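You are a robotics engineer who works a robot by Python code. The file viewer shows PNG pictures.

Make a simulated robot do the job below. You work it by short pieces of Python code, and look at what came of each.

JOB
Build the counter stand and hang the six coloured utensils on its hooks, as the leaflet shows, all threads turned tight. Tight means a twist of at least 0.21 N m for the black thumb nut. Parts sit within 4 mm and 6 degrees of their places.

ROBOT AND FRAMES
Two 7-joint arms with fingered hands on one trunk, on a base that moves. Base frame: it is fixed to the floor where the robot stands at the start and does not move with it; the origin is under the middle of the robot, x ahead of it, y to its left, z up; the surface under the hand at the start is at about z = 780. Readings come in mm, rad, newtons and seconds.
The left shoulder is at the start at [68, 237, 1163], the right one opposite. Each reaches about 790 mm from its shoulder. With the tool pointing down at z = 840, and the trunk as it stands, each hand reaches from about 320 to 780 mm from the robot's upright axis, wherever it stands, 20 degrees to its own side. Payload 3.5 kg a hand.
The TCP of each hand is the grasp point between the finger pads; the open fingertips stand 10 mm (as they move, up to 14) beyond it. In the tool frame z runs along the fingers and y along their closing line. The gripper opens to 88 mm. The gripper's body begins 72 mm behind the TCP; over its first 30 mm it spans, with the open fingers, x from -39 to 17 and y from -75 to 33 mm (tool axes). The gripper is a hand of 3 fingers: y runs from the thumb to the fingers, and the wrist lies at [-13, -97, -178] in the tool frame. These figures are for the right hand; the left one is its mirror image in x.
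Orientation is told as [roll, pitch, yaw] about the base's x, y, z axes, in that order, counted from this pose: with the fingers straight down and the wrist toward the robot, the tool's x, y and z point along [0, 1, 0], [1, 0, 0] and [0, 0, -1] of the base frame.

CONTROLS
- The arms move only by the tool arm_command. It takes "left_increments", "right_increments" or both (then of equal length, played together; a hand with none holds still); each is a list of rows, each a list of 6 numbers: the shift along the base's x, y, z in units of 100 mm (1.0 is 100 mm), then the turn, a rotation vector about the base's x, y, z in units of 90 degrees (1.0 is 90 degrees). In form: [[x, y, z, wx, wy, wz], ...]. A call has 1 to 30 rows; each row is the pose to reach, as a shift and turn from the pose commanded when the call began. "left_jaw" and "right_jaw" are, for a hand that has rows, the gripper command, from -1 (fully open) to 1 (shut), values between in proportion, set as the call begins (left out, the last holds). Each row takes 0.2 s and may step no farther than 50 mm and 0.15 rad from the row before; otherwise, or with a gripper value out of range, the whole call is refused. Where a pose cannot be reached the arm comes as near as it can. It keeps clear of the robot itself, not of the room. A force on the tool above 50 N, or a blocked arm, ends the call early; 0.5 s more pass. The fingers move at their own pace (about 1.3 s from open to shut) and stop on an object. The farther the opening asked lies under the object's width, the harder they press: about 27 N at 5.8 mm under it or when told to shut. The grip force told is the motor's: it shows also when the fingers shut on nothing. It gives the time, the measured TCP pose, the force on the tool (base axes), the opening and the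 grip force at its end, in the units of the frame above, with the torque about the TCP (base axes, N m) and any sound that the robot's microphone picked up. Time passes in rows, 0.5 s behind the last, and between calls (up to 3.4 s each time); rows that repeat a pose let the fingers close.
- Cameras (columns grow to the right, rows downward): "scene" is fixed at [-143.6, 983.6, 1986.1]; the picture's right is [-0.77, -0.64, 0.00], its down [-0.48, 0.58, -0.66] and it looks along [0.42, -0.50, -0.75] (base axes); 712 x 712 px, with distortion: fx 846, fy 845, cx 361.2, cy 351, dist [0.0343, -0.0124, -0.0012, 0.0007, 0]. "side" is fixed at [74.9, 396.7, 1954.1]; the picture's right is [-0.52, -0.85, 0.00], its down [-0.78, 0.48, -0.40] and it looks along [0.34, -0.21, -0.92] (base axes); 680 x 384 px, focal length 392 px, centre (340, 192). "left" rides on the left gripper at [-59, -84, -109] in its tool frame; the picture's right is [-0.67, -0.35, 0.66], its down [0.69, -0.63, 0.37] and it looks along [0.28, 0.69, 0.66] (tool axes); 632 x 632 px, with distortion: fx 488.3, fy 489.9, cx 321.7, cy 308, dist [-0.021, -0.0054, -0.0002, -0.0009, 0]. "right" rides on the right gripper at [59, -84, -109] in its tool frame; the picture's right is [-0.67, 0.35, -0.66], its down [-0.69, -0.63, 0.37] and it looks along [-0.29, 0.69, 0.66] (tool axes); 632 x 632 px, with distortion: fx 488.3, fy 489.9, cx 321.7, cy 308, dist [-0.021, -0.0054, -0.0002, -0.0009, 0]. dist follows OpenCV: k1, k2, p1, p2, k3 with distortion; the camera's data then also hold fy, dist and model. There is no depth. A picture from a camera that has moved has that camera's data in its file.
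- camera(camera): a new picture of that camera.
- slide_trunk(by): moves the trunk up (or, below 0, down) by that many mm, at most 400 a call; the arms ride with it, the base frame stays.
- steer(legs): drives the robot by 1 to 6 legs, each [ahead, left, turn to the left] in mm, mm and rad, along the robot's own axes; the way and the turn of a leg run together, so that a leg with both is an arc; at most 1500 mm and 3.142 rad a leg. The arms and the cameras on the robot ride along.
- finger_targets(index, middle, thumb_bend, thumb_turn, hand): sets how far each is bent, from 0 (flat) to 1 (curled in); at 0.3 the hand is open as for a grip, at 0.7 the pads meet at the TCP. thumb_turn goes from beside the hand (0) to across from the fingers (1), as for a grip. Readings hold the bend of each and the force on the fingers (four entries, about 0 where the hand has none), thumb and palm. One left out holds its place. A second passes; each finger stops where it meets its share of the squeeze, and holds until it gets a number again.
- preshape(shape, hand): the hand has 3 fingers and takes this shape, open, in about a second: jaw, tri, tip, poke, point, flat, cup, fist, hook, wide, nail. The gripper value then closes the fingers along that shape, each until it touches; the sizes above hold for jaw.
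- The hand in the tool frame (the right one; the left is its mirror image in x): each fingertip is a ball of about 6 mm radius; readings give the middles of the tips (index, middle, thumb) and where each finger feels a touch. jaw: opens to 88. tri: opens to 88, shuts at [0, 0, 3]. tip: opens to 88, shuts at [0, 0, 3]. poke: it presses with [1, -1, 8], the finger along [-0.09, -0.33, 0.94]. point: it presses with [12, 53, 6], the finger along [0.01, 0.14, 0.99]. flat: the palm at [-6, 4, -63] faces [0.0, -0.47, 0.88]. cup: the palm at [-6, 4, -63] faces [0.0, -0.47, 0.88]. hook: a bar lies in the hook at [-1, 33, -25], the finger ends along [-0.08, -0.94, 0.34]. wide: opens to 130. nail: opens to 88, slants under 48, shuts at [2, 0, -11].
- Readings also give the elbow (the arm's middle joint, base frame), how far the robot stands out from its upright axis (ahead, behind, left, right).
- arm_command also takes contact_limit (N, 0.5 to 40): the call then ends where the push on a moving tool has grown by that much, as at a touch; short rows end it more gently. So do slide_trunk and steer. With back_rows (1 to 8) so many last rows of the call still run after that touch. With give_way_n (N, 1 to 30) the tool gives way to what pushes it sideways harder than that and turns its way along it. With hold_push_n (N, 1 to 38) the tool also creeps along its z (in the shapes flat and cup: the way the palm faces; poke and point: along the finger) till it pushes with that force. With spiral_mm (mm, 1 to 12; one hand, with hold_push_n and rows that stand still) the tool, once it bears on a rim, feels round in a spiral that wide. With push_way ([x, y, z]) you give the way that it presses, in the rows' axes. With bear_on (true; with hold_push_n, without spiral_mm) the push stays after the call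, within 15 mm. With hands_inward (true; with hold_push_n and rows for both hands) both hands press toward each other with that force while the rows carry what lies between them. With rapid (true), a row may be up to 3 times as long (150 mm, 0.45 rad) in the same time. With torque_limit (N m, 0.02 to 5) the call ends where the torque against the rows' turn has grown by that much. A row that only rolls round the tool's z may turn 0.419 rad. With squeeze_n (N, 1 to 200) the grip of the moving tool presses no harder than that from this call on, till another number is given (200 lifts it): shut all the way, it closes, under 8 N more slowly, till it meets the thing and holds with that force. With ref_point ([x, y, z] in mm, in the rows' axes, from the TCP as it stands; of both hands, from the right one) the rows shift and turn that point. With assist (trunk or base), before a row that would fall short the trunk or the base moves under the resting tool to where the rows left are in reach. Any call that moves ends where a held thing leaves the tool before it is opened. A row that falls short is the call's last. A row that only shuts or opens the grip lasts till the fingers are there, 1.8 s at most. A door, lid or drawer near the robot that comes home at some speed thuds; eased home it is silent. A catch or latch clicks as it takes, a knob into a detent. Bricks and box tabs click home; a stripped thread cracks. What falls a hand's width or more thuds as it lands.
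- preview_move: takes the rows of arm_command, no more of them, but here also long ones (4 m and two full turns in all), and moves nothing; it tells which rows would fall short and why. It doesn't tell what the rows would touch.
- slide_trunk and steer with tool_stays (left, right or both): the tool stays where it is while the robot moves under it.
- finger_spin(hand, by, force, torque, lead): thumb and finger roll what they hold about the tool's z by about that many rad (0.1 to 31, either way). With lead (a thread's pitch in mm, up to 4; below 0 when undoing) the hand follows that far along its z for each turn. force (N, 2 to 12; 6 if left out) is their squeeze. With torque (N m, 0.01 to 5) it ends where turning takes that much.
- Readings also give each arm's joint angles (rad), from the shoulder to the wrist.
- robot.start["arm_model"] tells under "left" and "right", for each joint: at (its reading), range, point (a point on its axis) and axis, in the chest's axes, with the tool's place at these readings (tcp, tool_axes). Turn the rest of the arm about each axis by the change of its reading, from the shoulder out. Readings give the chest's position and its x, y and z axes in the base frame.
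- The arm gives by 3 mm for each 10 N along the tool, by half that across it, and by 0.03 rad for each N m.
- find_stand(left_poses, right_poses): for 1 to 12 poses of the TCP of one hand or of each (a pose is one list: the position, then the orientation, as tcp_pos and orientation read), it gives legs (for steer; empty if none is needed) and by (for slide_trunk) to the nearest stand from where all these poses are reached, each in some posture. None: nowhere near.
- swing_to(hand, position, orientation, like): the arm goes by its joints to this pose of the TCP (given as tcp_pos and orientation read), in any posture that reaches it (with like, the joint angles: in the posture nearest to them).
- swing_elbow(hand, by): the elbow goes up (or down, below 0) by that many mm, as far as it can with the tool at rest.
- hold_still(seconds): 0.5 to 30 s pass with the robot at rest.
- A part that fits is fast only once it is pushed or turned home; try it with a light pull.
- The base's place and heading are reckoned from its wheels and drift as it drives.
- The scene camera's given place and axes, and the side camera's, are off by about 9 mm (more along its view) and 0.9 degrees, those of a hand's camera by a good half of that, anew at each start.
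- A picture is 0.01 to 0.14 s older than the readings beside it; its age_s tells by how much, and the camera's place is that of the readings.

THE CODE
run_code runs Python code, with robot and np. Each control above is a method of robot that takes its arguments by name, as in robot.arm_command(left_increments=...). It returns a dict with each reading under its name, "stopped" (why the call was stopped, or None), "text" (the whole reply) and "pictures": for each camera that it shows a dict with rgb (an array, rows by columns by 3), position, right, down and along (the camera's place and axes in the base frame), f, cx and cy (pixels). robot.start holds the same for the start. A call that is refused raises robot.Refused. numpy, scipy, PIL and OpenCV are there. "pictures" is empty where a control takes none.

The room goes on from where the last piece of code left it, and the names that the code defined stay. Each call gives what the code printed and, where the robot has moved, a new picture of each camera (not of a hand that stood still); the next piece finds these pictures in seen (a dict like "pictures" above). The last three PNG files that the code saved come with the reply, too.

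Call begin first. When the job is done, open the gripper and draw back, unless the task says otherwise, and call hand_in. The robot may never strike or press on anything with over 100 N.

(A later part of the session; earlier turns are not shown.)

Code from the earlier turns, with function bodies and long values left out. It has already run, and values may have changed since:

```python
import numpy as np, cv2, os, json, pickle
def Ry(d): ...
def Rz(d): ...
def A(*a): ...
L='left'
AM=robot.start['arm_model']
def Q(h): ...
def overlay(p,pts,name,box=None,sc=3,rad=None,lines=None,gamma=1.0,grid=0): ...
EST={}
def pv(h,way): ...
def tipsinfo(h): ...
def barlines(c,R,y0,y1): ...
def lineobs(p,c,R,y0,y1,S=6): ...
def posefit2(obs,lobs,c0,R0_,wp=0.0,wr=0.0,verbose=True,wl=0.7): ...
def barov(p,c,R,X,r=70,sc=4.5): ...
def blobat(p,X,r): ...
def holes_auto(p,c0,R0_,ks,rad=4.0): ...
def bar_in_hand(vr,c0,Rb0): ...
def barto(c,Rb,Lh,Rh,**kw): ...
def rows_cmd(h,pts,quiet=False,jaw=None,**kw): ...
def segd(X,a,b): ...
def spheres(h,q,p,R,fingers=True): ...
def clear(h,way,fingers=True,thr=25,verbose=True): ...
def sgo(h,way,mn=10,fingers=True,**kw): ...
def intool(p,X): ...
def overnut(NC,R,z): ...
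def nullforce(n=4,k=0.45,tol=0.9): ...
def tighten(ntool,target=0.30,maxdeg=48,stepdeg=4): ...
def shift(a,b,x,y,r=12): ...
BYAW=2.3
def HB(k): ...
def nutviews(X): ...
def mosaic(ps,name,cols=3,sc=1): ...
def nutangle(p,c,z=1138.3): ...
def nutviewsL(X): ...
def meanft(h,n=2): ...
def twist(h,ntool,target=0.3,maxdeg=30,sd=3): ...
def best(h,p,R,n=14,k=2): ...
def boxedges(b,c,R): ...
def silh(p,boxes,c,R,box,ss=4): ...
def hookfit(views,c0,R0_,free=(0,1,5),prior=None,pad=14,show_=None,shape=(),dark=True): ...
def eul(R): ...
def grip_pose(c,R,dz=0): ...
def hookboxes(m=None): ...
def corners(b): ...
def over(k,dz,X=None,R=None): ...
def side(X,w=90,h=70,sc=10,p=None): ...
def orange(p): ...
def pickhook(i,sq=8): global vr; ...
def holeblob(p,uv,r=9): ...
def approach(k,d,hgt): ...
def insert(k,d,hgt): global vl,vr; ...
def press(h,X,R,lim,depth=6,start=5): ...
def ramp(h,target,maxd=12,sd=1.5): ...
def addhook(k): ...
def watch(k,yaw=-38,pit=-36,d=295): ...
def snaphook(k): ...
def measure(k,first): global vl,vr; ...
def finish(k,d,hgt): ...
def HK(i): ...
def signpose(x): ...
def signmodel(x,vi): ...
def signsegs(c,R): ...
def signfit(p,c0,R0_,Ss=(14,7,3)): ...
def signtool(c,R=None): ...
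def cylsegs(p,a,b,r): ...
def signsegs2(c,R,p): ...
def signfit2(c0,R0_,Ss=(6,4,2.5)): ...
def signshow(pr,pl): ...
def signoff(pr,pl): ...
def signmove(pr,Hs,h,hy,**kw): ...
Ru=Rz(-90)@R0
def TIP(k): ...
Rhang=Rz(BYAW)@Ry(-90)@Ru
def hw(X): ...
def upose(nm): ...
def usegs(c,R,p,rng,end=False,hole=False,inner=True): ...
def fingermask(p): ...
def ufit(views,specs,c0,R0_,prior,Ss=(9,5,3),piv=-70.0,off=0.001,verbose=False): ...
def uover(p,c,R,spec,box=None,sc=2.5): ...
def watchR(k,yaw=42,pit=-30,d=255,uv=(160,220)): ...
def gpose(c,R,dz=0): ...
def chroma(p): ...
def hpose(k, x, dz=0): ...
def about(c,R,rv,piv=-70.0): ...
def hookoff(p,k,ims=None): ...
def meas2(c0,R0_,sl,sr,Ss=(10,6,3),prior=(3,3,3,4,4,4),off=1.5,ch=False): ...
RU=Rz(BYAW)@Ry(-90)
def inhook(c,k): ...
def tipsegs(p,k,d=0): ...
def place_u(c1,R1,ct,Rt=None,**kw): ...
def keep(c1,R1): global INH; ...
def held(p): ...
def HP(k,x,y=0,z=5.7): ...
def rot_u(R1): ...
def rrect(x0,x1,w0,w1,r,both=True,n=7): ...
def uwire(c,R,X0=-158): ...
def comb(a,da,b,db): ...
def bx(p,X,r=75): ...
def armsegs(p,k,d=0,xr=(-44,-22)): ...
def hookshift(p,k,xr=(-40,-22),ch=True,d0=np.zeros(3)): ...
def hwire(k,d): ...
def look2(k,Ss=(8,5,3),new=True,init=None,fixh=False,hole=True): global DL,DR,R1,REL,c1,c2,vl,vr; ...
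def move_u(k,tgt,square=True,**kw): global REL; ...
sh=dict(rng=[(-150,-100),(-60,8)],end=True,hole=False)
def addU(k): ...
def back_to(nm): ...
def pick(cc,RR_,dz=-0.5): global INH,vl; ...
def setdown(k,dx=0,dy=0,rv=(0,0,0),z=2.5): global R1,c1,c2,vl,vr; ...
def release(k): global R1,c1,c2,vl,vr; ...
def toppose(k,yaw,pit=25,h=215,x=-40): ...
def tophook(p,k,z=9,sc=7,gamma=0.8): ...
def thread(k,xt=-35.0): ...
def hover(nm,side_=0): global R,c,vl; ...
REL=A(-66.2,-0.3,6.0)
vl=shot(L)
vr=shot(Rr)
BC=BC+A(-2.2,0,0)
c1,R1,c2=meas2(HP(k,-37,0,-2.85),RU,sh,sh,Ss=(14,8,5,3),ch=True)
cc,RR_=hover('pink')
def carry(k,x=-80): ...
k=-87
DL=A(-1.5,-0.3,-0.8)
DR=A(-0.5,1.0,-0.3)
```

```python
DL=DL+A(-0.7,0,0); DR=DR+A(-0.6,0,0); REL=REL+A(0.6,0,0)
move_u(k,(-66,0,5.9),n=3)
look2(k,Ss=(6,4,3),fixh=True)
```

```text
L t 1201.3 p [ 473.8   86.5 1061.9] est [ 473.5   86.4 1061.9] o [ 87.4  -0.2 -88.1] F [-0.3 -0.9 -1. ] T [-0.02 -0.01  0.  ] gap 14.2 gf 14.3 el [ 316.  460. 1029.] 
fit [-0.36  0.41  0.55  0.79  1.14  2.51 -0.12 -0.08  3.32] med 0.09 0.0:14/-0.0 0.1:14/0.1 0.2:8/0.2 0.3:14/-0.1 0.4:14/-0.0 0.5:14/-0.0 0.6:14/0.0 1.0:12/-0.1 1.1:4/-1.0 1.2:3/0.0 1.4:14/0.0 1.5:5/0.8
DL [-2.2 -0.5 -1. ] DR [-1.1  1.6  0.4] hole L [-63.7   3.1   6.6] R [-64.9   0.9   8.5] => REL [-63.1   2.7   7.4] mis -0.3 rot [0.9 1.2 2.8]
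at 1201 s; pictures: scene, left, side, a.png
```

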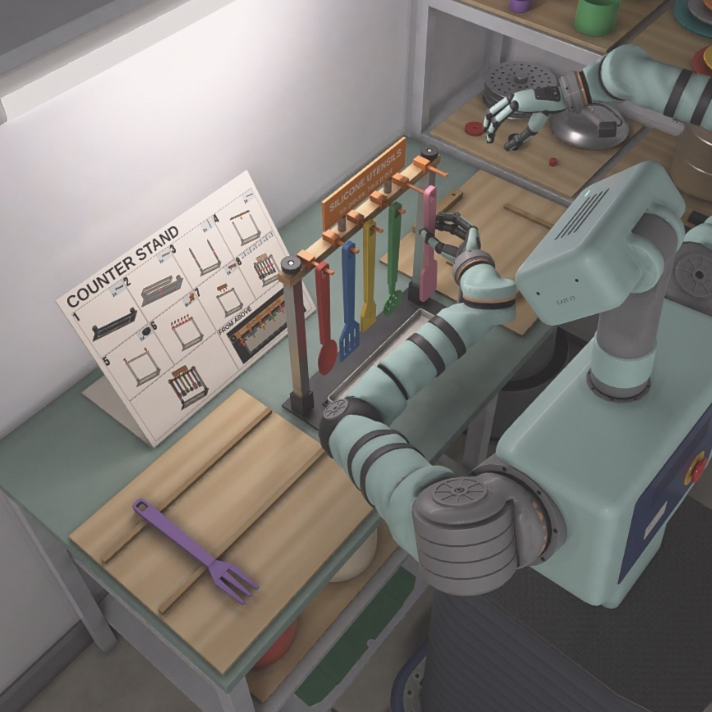

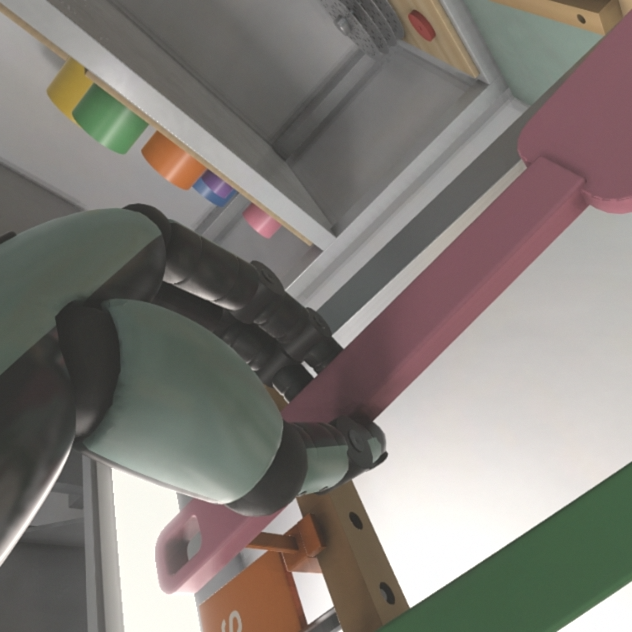

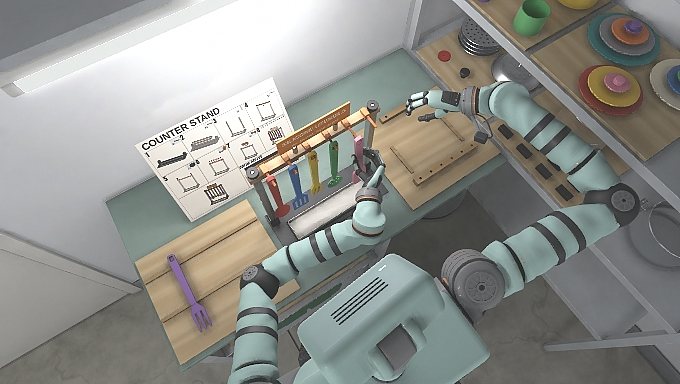

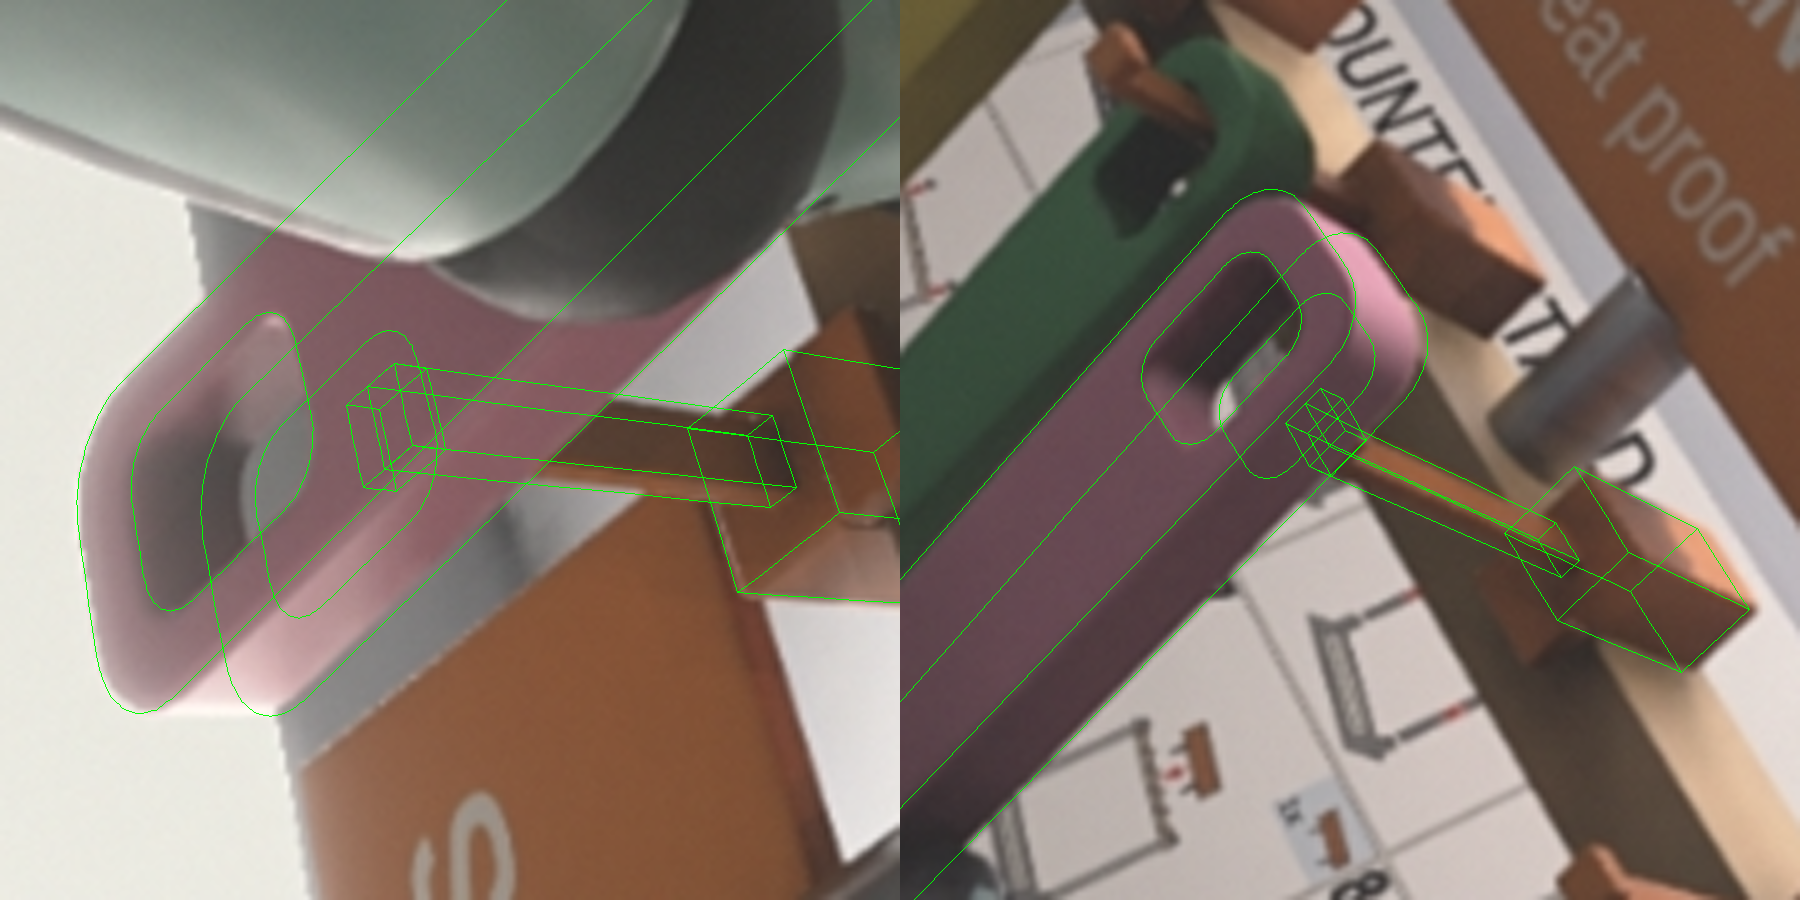

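```python
move_u(k,(-64.5,0,5.9),n=3)
look2(k,Ss=(6,4,3),fixh=True)
```

```text
L t 1202.3 p [ 474.5   86.8 1059.5] est [ 473.7   87.  1060.1] o [ 88.4   3.  -88.9] F [ 0.6  0.  -0.8] T [ 0.01  0.02 -0.04] gap 14.0 gf 13.7 el [ 332.  463. 1049.] 
fit [ 0.51 -0.15  0.02  0.17 -0.6  -0.18  0.58  0.46  2.98] med 0.2 0.0:14/-0.1 0.1:14/0.1 0.2:8/0.4 0.3:14/-0.3 0.4:14/-0.0 0.5:14/0.0 0.6:14/0.0 1.0:12/-0.3 1.2:1/0.1 1.4:14/0.1 1.5:8/0.6
DL [-2.2 -0.5 -1. ] DR [-1.1  1.6  0.4] hole L [-65.1  -0.3   4.7] R [-65.6  -2.    6.3] => REL [-64.4  -0.8   5.6] mis -0.2 rot [ 0.4 -0.5 -0.5]
at 1202 s; pictures: scene, left, side, a.png
```

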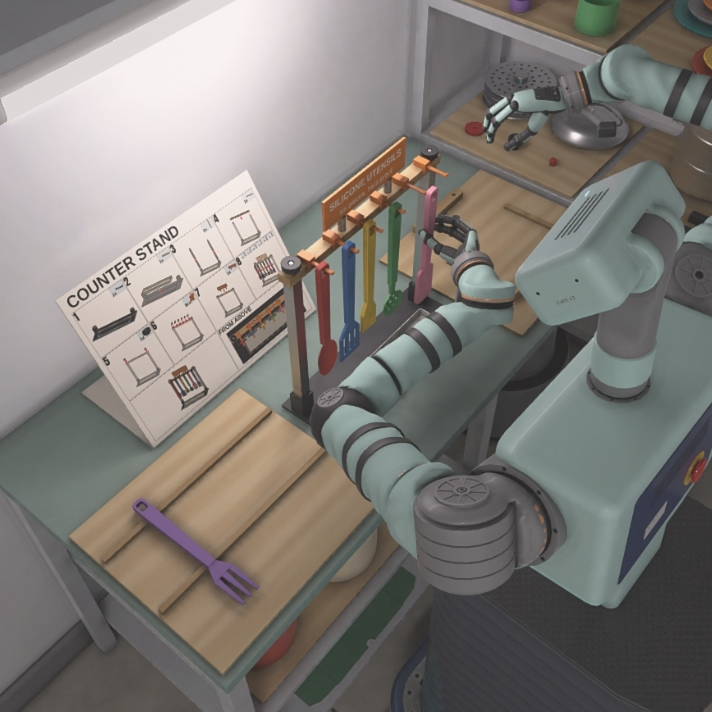

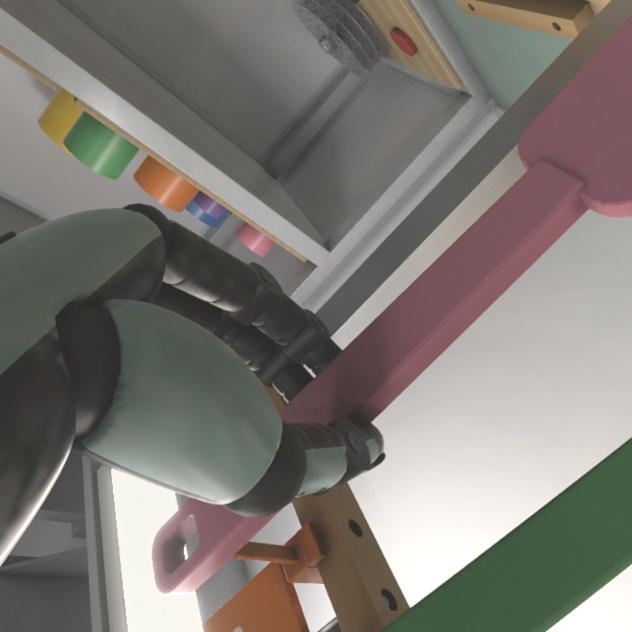

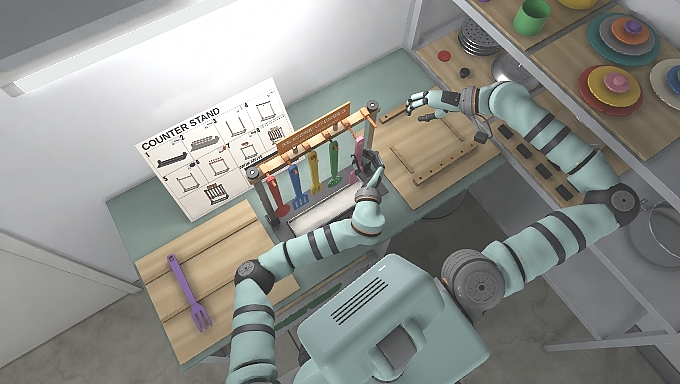

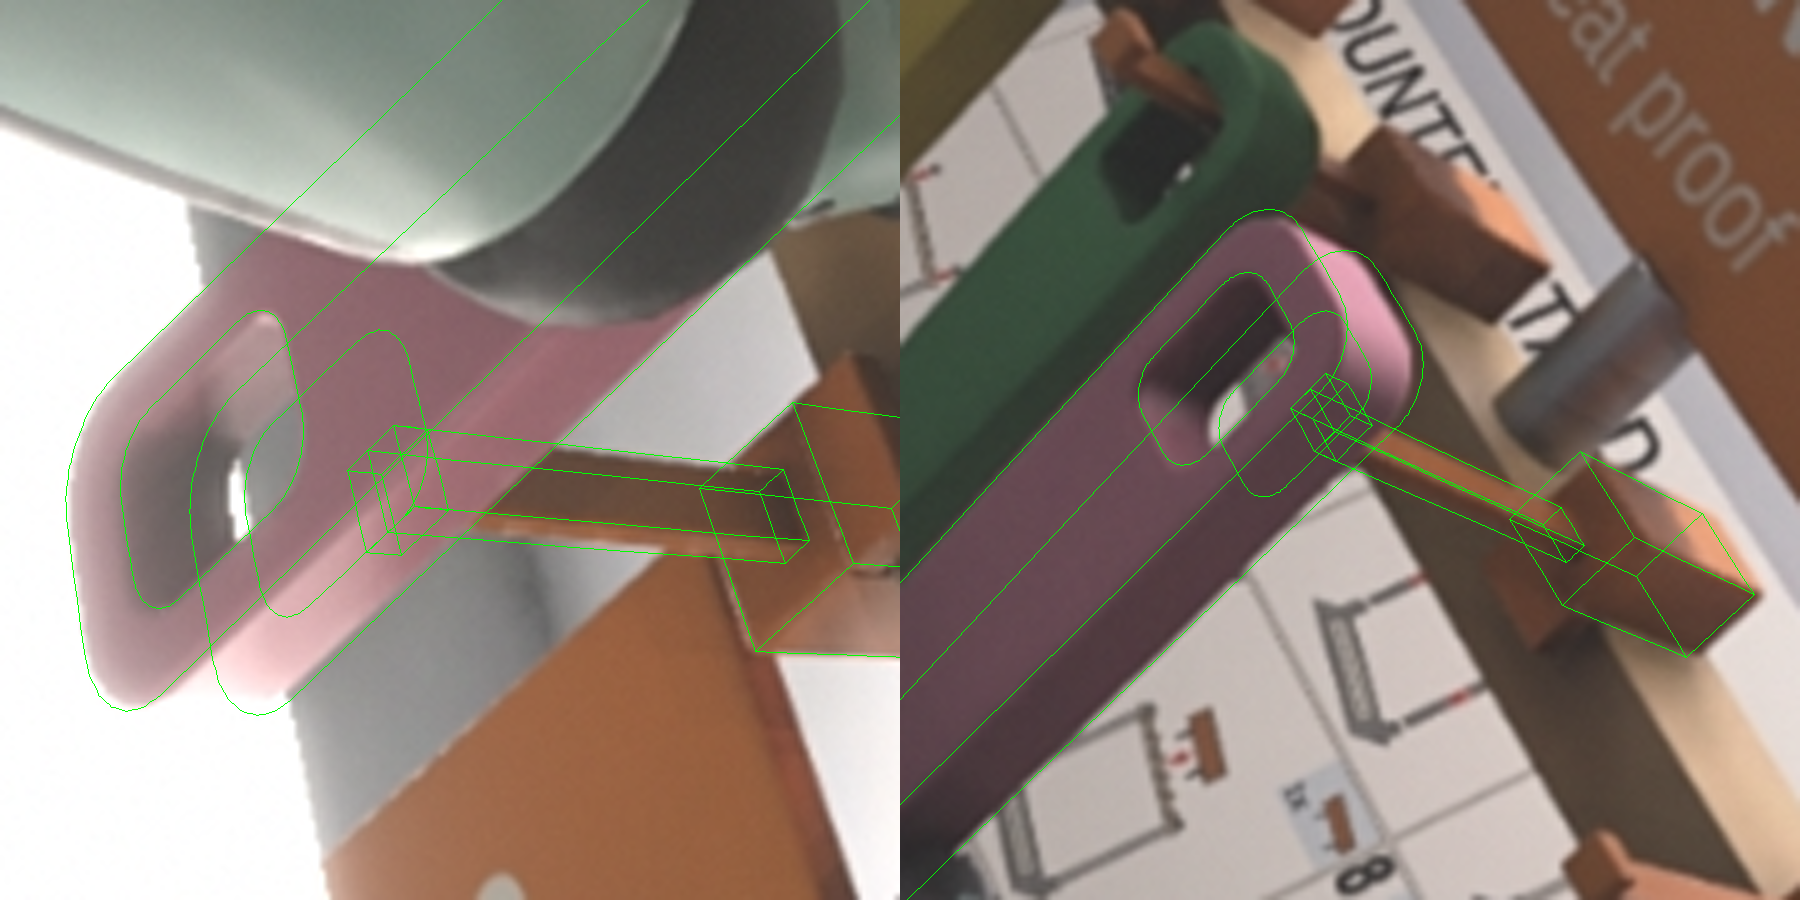

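```python
print(Q(L).round(2),np.array(AM[L]['range']).round(2).tolist())
tp=(EST[L][0]+Rz(BYAW)@A(30,0,-8),EST[L][1]); t=pv(L,tp); print(t, clear(L,tp))
assert t.startswith('every')
REL=A(-64.5,-0.6,5.3); thread(k,-35.2)
```

```text
[ 1.31 -0.   -1.21  1.62  0.08 -1.39  0.16] [[-1.15, 2.97], [-0.4, 2.57], [-2.57, 2.57], [0.03, 2.51], [-2.86, 2.86], [-2.86, 2.86], [-3.0, 3.0]]
   clear left {'u-29': (17, 'fing', [504.0, 88.0, 1052.0])}
every row is in reach
left fingertips at the last pose, as now bent (base frame): [[507.0, 75.0, 1048.0], [507.0, 75.0, 1061.0], [506.0, 102.0, 1053.0]] 17
 L t 1204.6 p [ 492.5   89.2 1061. ] est [ 492.3   88.2 1061. ] o [ 88.4   3.  -88.9] F [ 0.4  0.1 -1. ] T [0.01 0.   0.01] gap 13.8 gf 14.1 el [ 330.  470. 1054.] 
 L t 1205.7 p [ 504.    88.9 1057.8] est [ 503.3   88.7 1057.6] o [ 88.3   3.  -88.8] F [ 0.7 -0.5 -1. ] T [-0.04  0.03  0.03] gap 13.8 gf 14.2 el [ 333.  472. 1058.] 
fit [ 0.17  0.32 -0.28 -2.79 -0.08 -2.23  0.17  0.21  2.58] med 0.14 0.0:14/0.0 0.1:14/0.1 0.2:8/0.2 0.3:14/-0.2 0.4:13/0.0 1.0:11/-0.0 1.1:13/0.0 1.2:7/-0.2 1.3:3/0.9 1.4:12/0.0
DL [-2.2 -0.5 -1. ] DR [-1.1  1.6  0.4] hole L [-35.3  -1.9   3. ] R [-36.2  -3.8   4.2] => REL [-34.7  -2.5   3.6] mis 0.2 rot [-2.3 -0.5 -2.8]
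at 1206 s; pictures: scene, left, side, a.png
```

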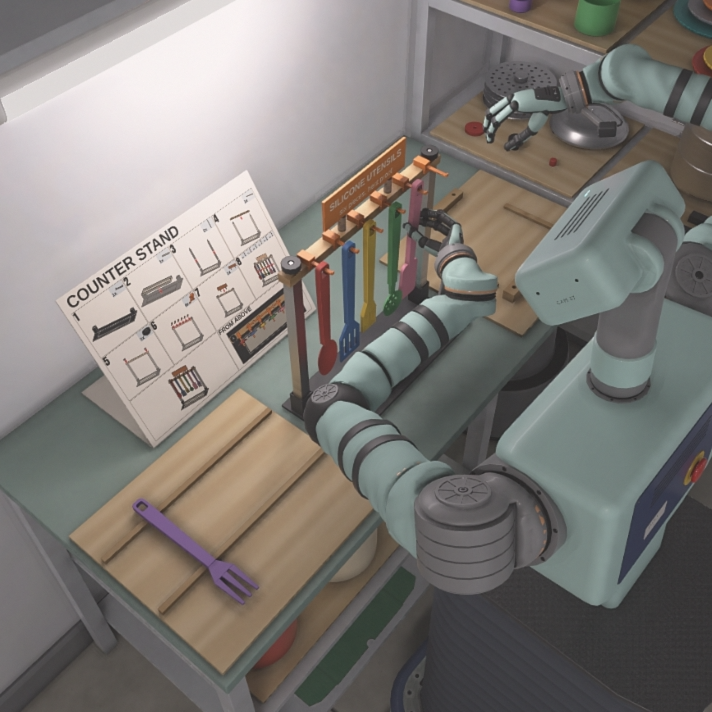

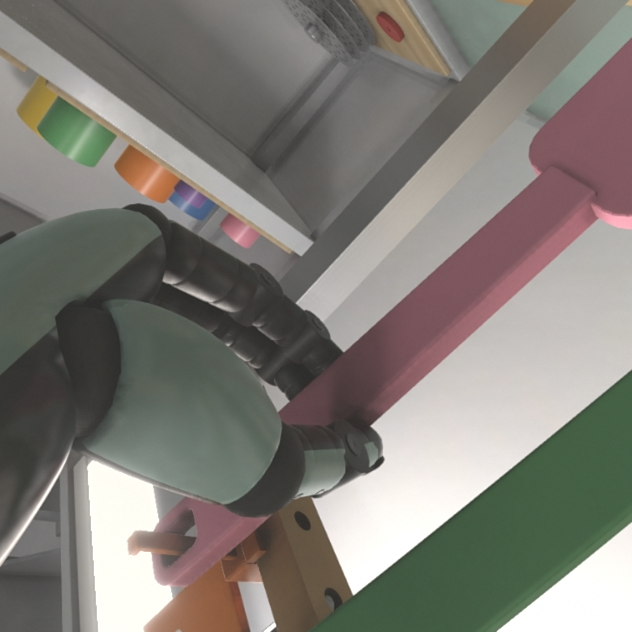

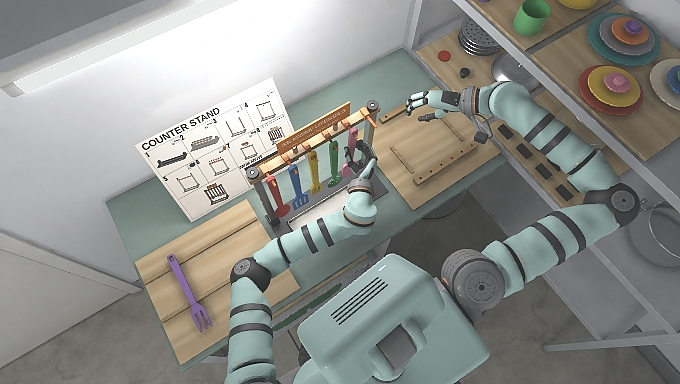

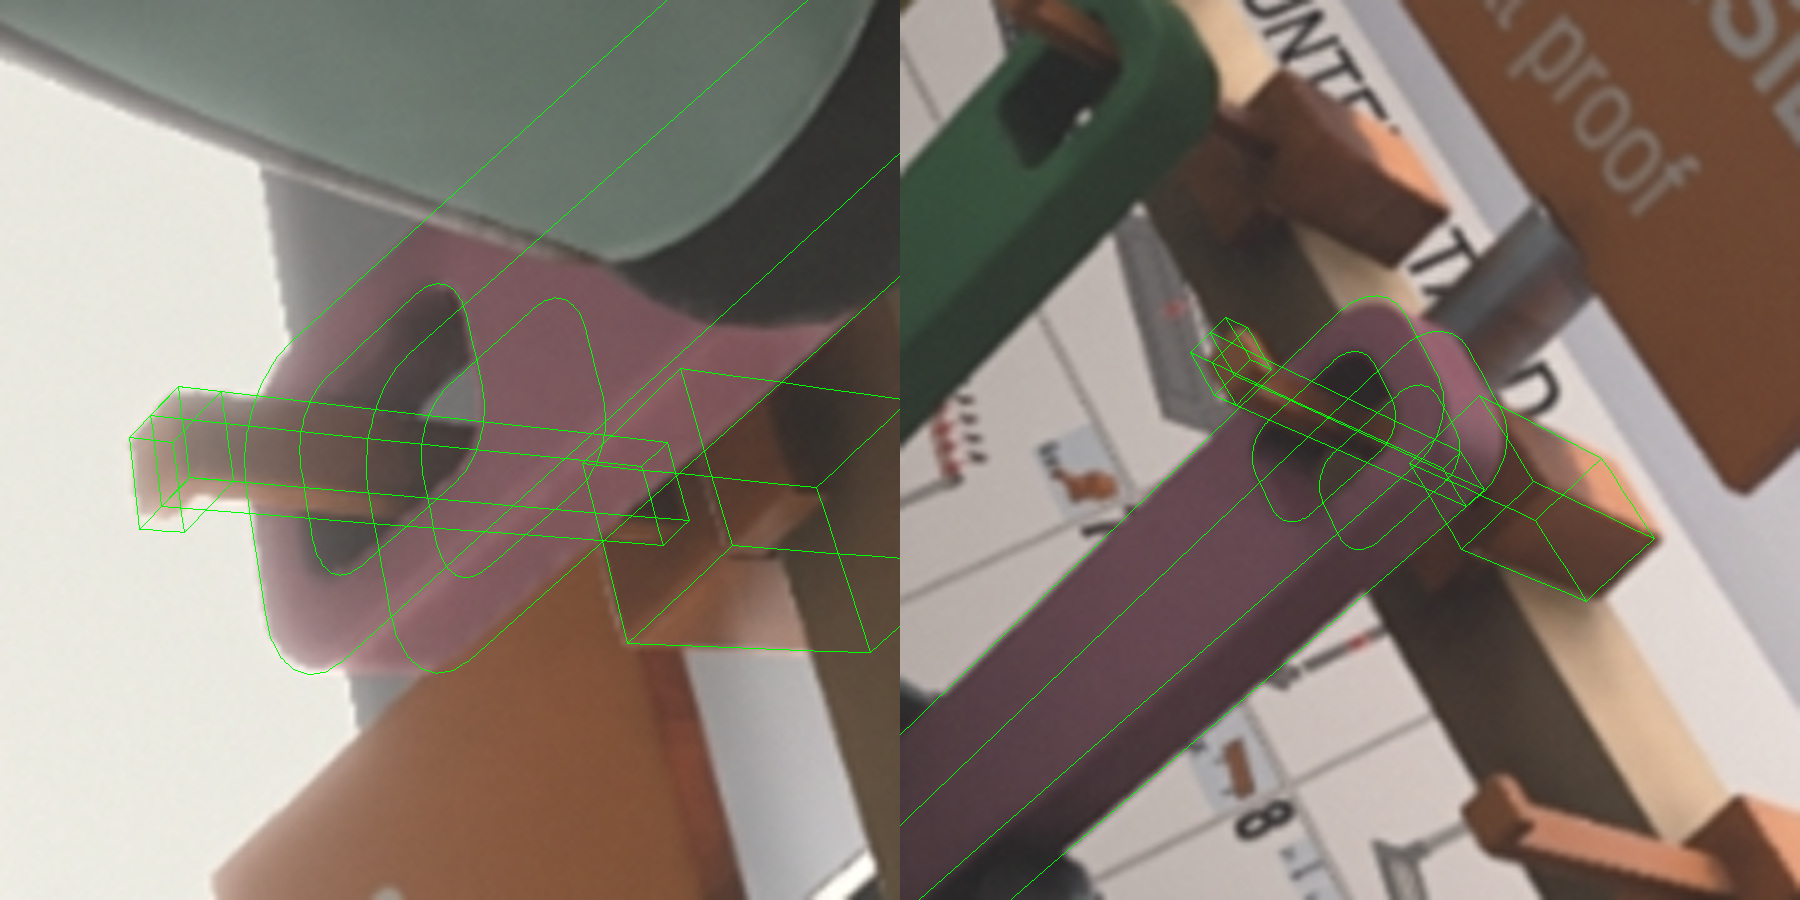

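```python
setdown(k,dx=0.3,dy=2.2,rv=(0,0.3,2.5),z=2.8)
```

```text
L t 1206.8 p [ 502.9   88.1 1053.5] est [ 503.2   88.  1053.5] o [ 88.2   0.2 -89. ] F [ 0.3 -0.5  0.8] T [0.01 0.02 0.01] gap 13.9 gf 13.7 el [ 329.  472. 1052.] 
 L t 1208.3 p [ 502.6   88.9 1052.1] est [ 502.6   88.9 1052.1] o [ 88.4   0.2 -89. ] F [-0.6 -0.5  0.9] T [ 0.01 -0.02 -0.02] gap 13.8 gf 13.7 el [ 328.  470. 1048.] STOP: stopped in row 5 (left hand): the force on the tool changed by as much as was asked; the commanded pose now lies on the row's line, as far along as th
F [ 0.15 -0.1   1.6 ]
fit [ 0.49 -0.12  0.05 -0.61  0.1  -0.49 -0.71  0.85  1.38] med 0.15 0.0:14/-0.0 0.1:14/0.1 0.2:7/0.2 0.3:12/-0.4 0.4:10/-0.0 1.0:11/-0.0 1.1:13/-0.0 1.2:5/-0.1 1.4:14/0.0
DL [-2.2 -0.5 -1. ] DR [-1.1  1.6  0.4] hole L [-35.7   0.6  -2.3] R [-37.6  -0.7  -2.4] => REL [-36.1   0.7  -2.9] mis 0.4 rot [-3.  -0.4 -0.5]
at 1209 s; pictures: scene, left, side, a.png
```

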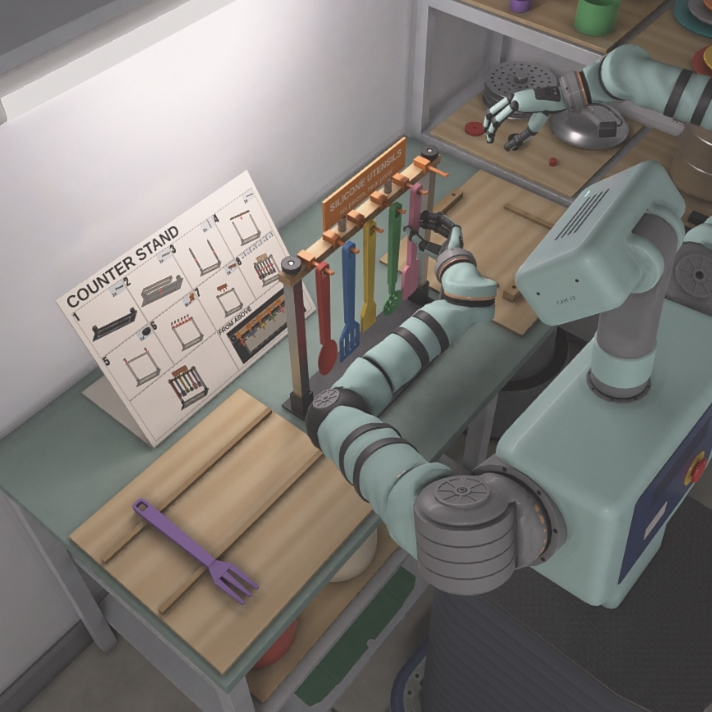

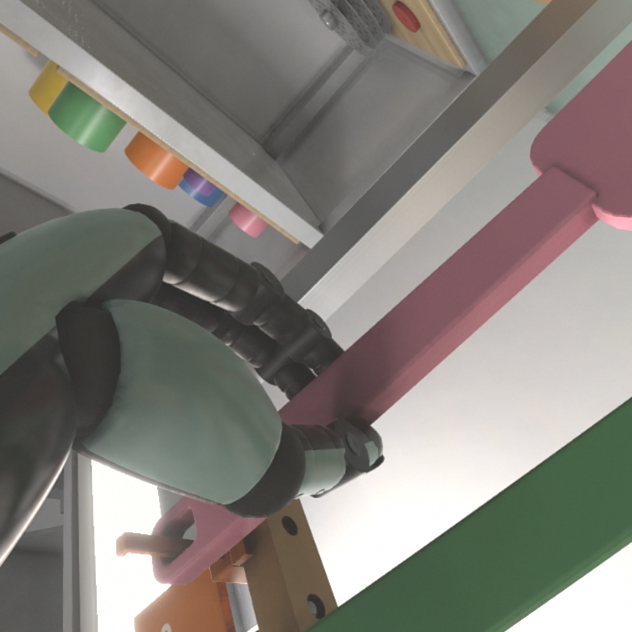

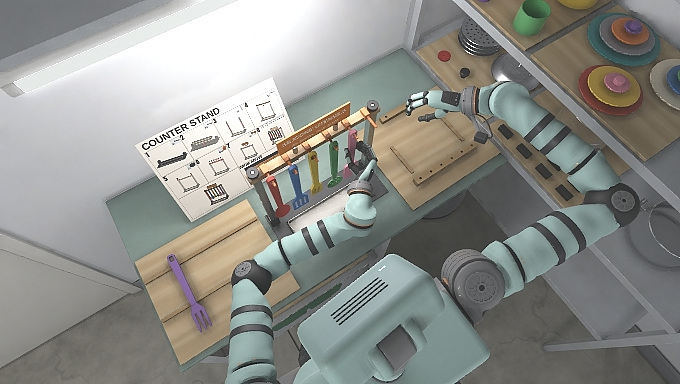

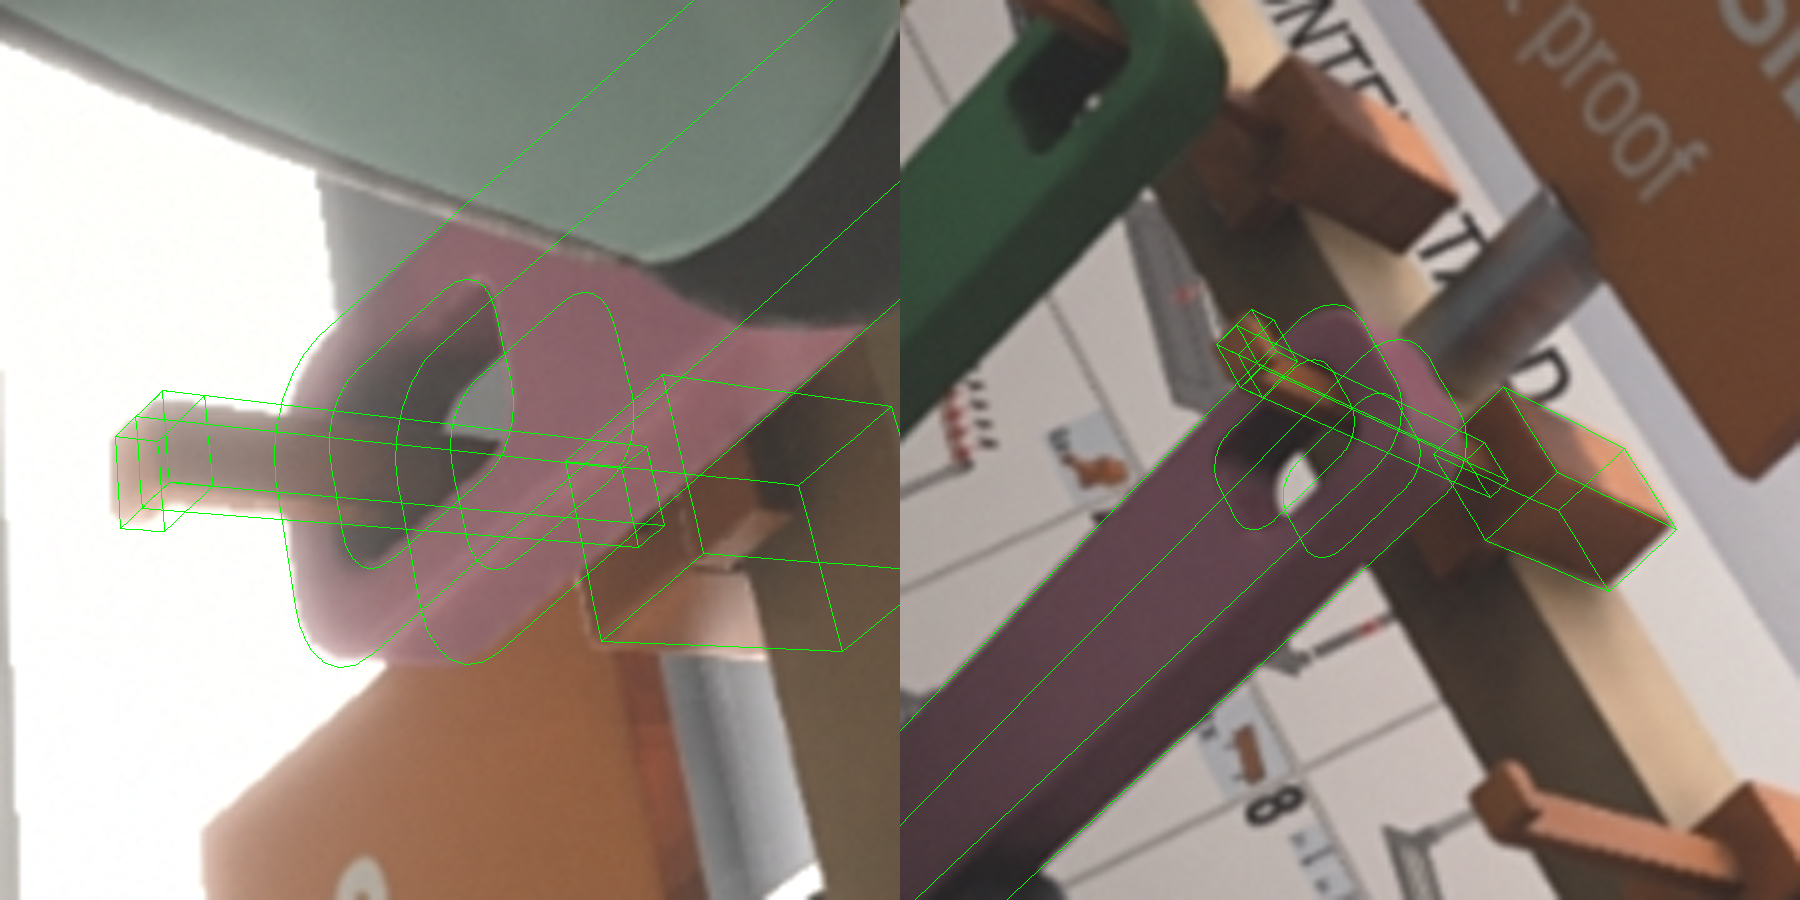

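```python
release(k)
for x in(-80,-35.3):
    w=[(A(445,88,1050),Rhang),(A(445,35,1052),Rhang),(hpose(-145,-80),Rhang),(hpose(-145,x,-8 if x>-40 else 0),Rz(BYAW)@Ry(-88)@Ru)]
    print(x,pv(L,w),clear(L,w))
```

```text
L t 1213.7 p [ 469.8   86.2 1052.7] est [ 470.6   87.1 1052.5] o [ 88.4   0.2 -89. ] F [ 0.4 -0.3 -1.1] T [-0.05  0.01  0.  ] gap 34.4 gf 0.0 el [ 321.  464. 1038.] 
still L t 1215.7 p [ 470.    86.2 1052.7] est [ 470.6   87.1 1052.5] o [ 88.2   0.2 -89. ] F [-0.1 -0.6 -0.5] T [-0.05  0.01 -0.04] gap 34.4 gf 0.0 el [ 321.  464. 1038.] 
fit [-0.75  2.    3.17 -2.86 -0.26  0.19  0.08  0.32  1.61] med 0.07 0.0:14/0.0 0.1:14/0.0 0.2:5/0.8 0.3:8/-0.5 0.4:12/0.0 1.0:13/-0.0 1.1:1/0.2 1.2:14/-0.0 1.3:13/0.0 1.4:14/-0.0
hung [-36.6   2.7  -2.6] [-37.6   0.9  -2.4] [-2.9 -0.3  0.2]
-80 every row is in reach
left fingertips at the last pose, as now bent (base frame): [[465.0, 3.0, 1054.0], [466.0, 3.0, 1068.0], [464.0, 52.0, 1059.0]] 32
   clear left {'postR': (14, 'tip', [506.0, 30.0, 1051.0]), 'u-87': (13, 'fing', [506.0, 30.0, 1051.0])}
-35.3 every row is in reach
left fingertips at the last pose, as now bent (base frame): [[510.0, 5.0, 1046.0], [511.0, 5.0, 1060.0], [508.0, 54.0, 1051.0]] 13
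at 1216 s; pictures: scene, left, side, b.png
```

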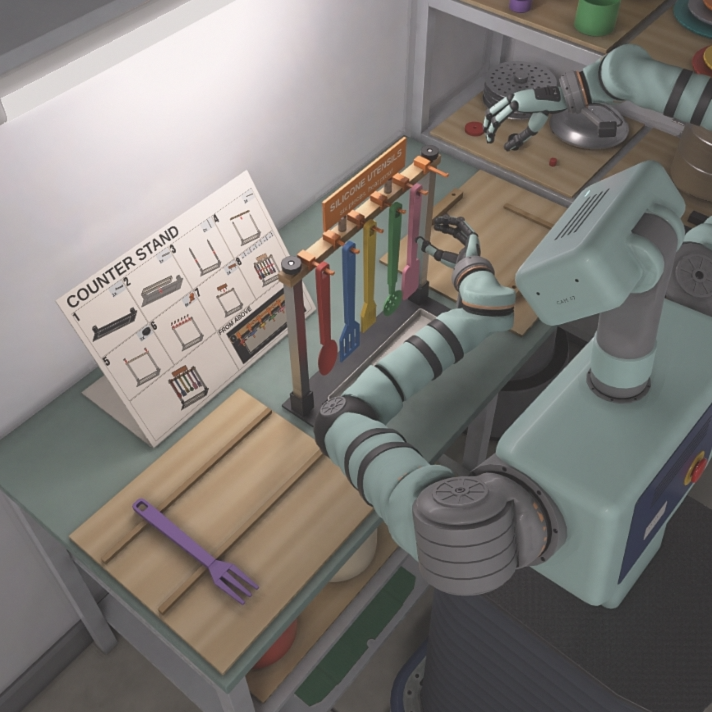

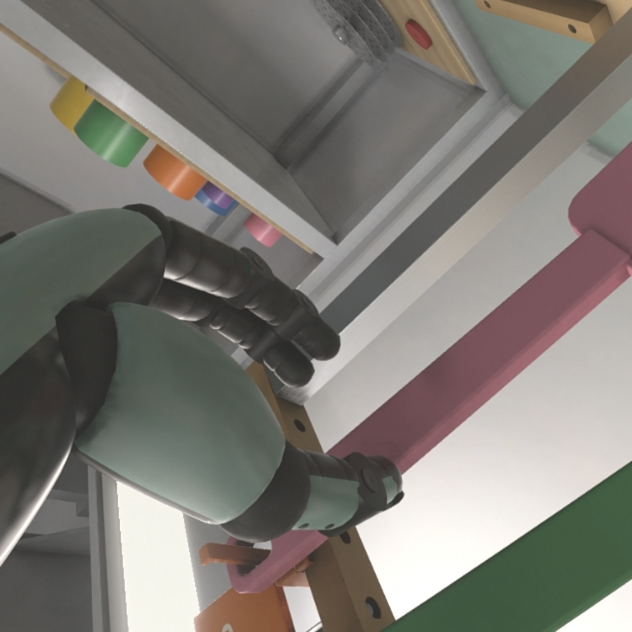

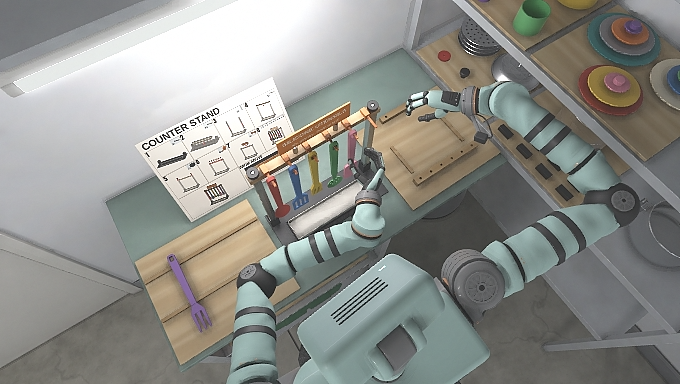

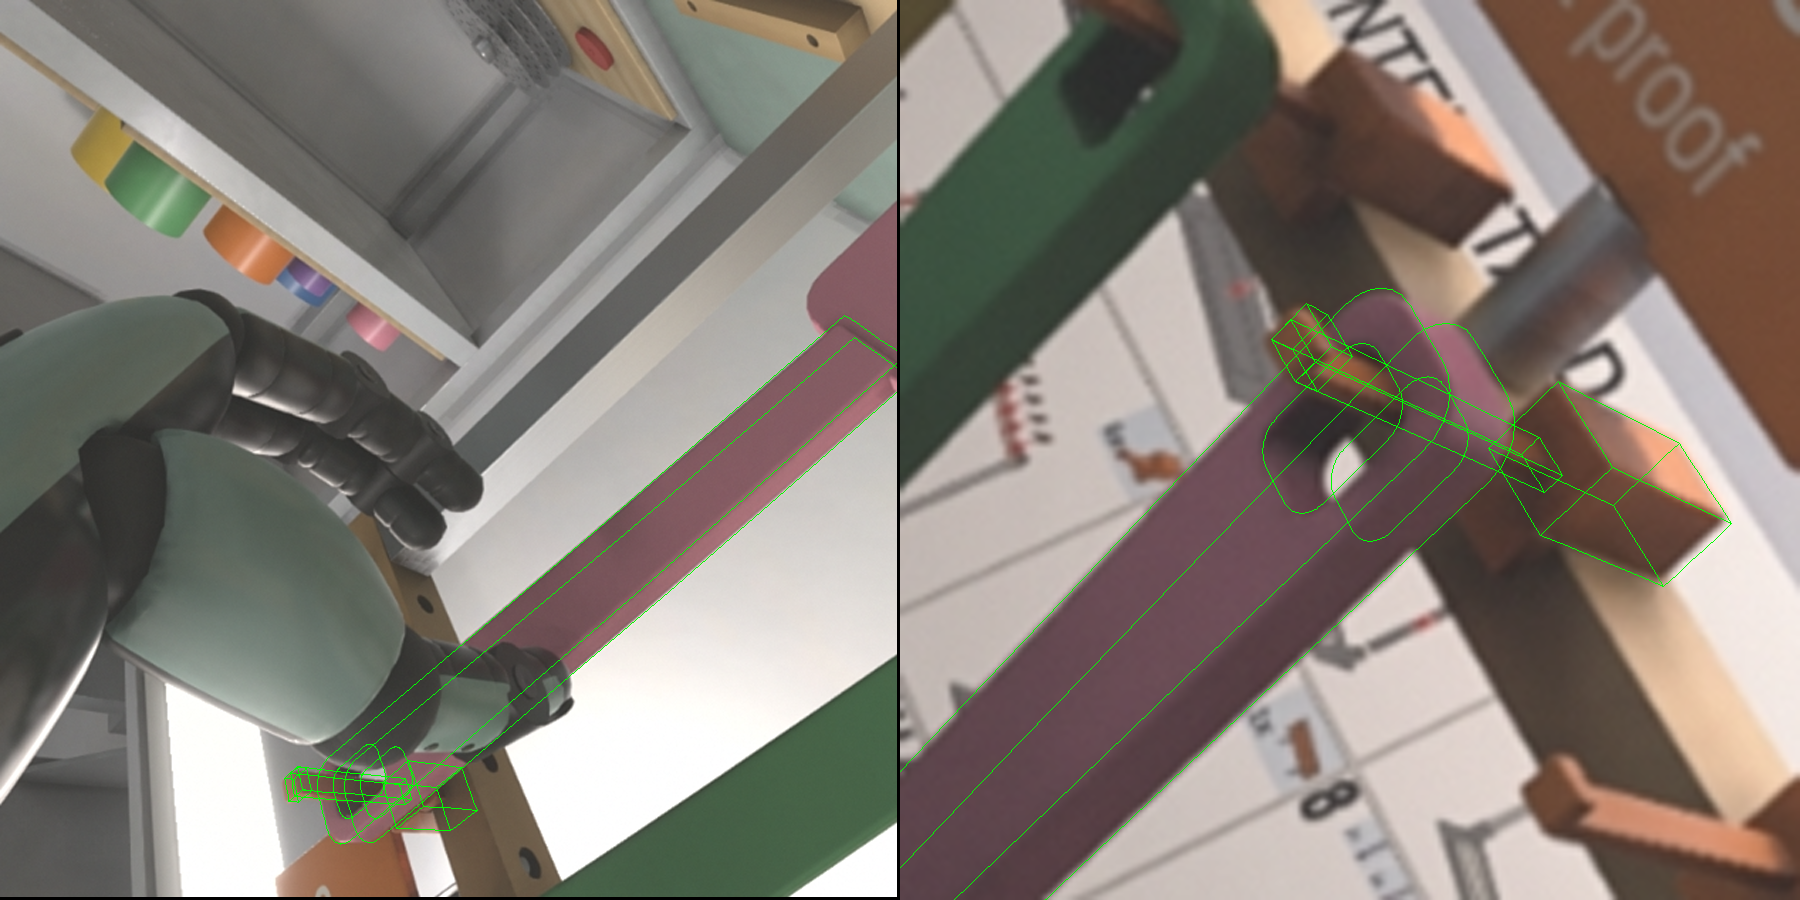

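```python
watchR(-145)
cc,RR_=hover('purple')
```

```text
R t 1217.1 p [ 446.7 -108.4 1169.3] est [ 446.7 -108.4 1168.7] o [ -0.1 -30.1  42.3] F [1.1 0.  0.4] T [-0.01 -0.01 -0.01] gap 22.7 gf 0.0 el [  41. -206. 1232.] 
 L t 1223.2 p [507.2 663.7 835.2] est [507.8 663.6 835.4] o [ -0.1  -0.2 -88.9] F [ 0.9 -0.1 -0.3] T [0.05 0.01 0.  ] gap 34.8 gf 0.1 el [ 298.  756. 1200.] 
fit [-0.1  -1.31  0.   -0.    0.    0.87  0.    0.    0.  ] med 0.31 0.0:14/1.2 0.1:12/-0.3 0.3:14/0.0 0.4:14/0.0
shift of grip point [-0.1 -1.3  0. ] yaw 1.0 -> 1.9
at 1223 s; pictures: scene, right, left, side, a.png
```

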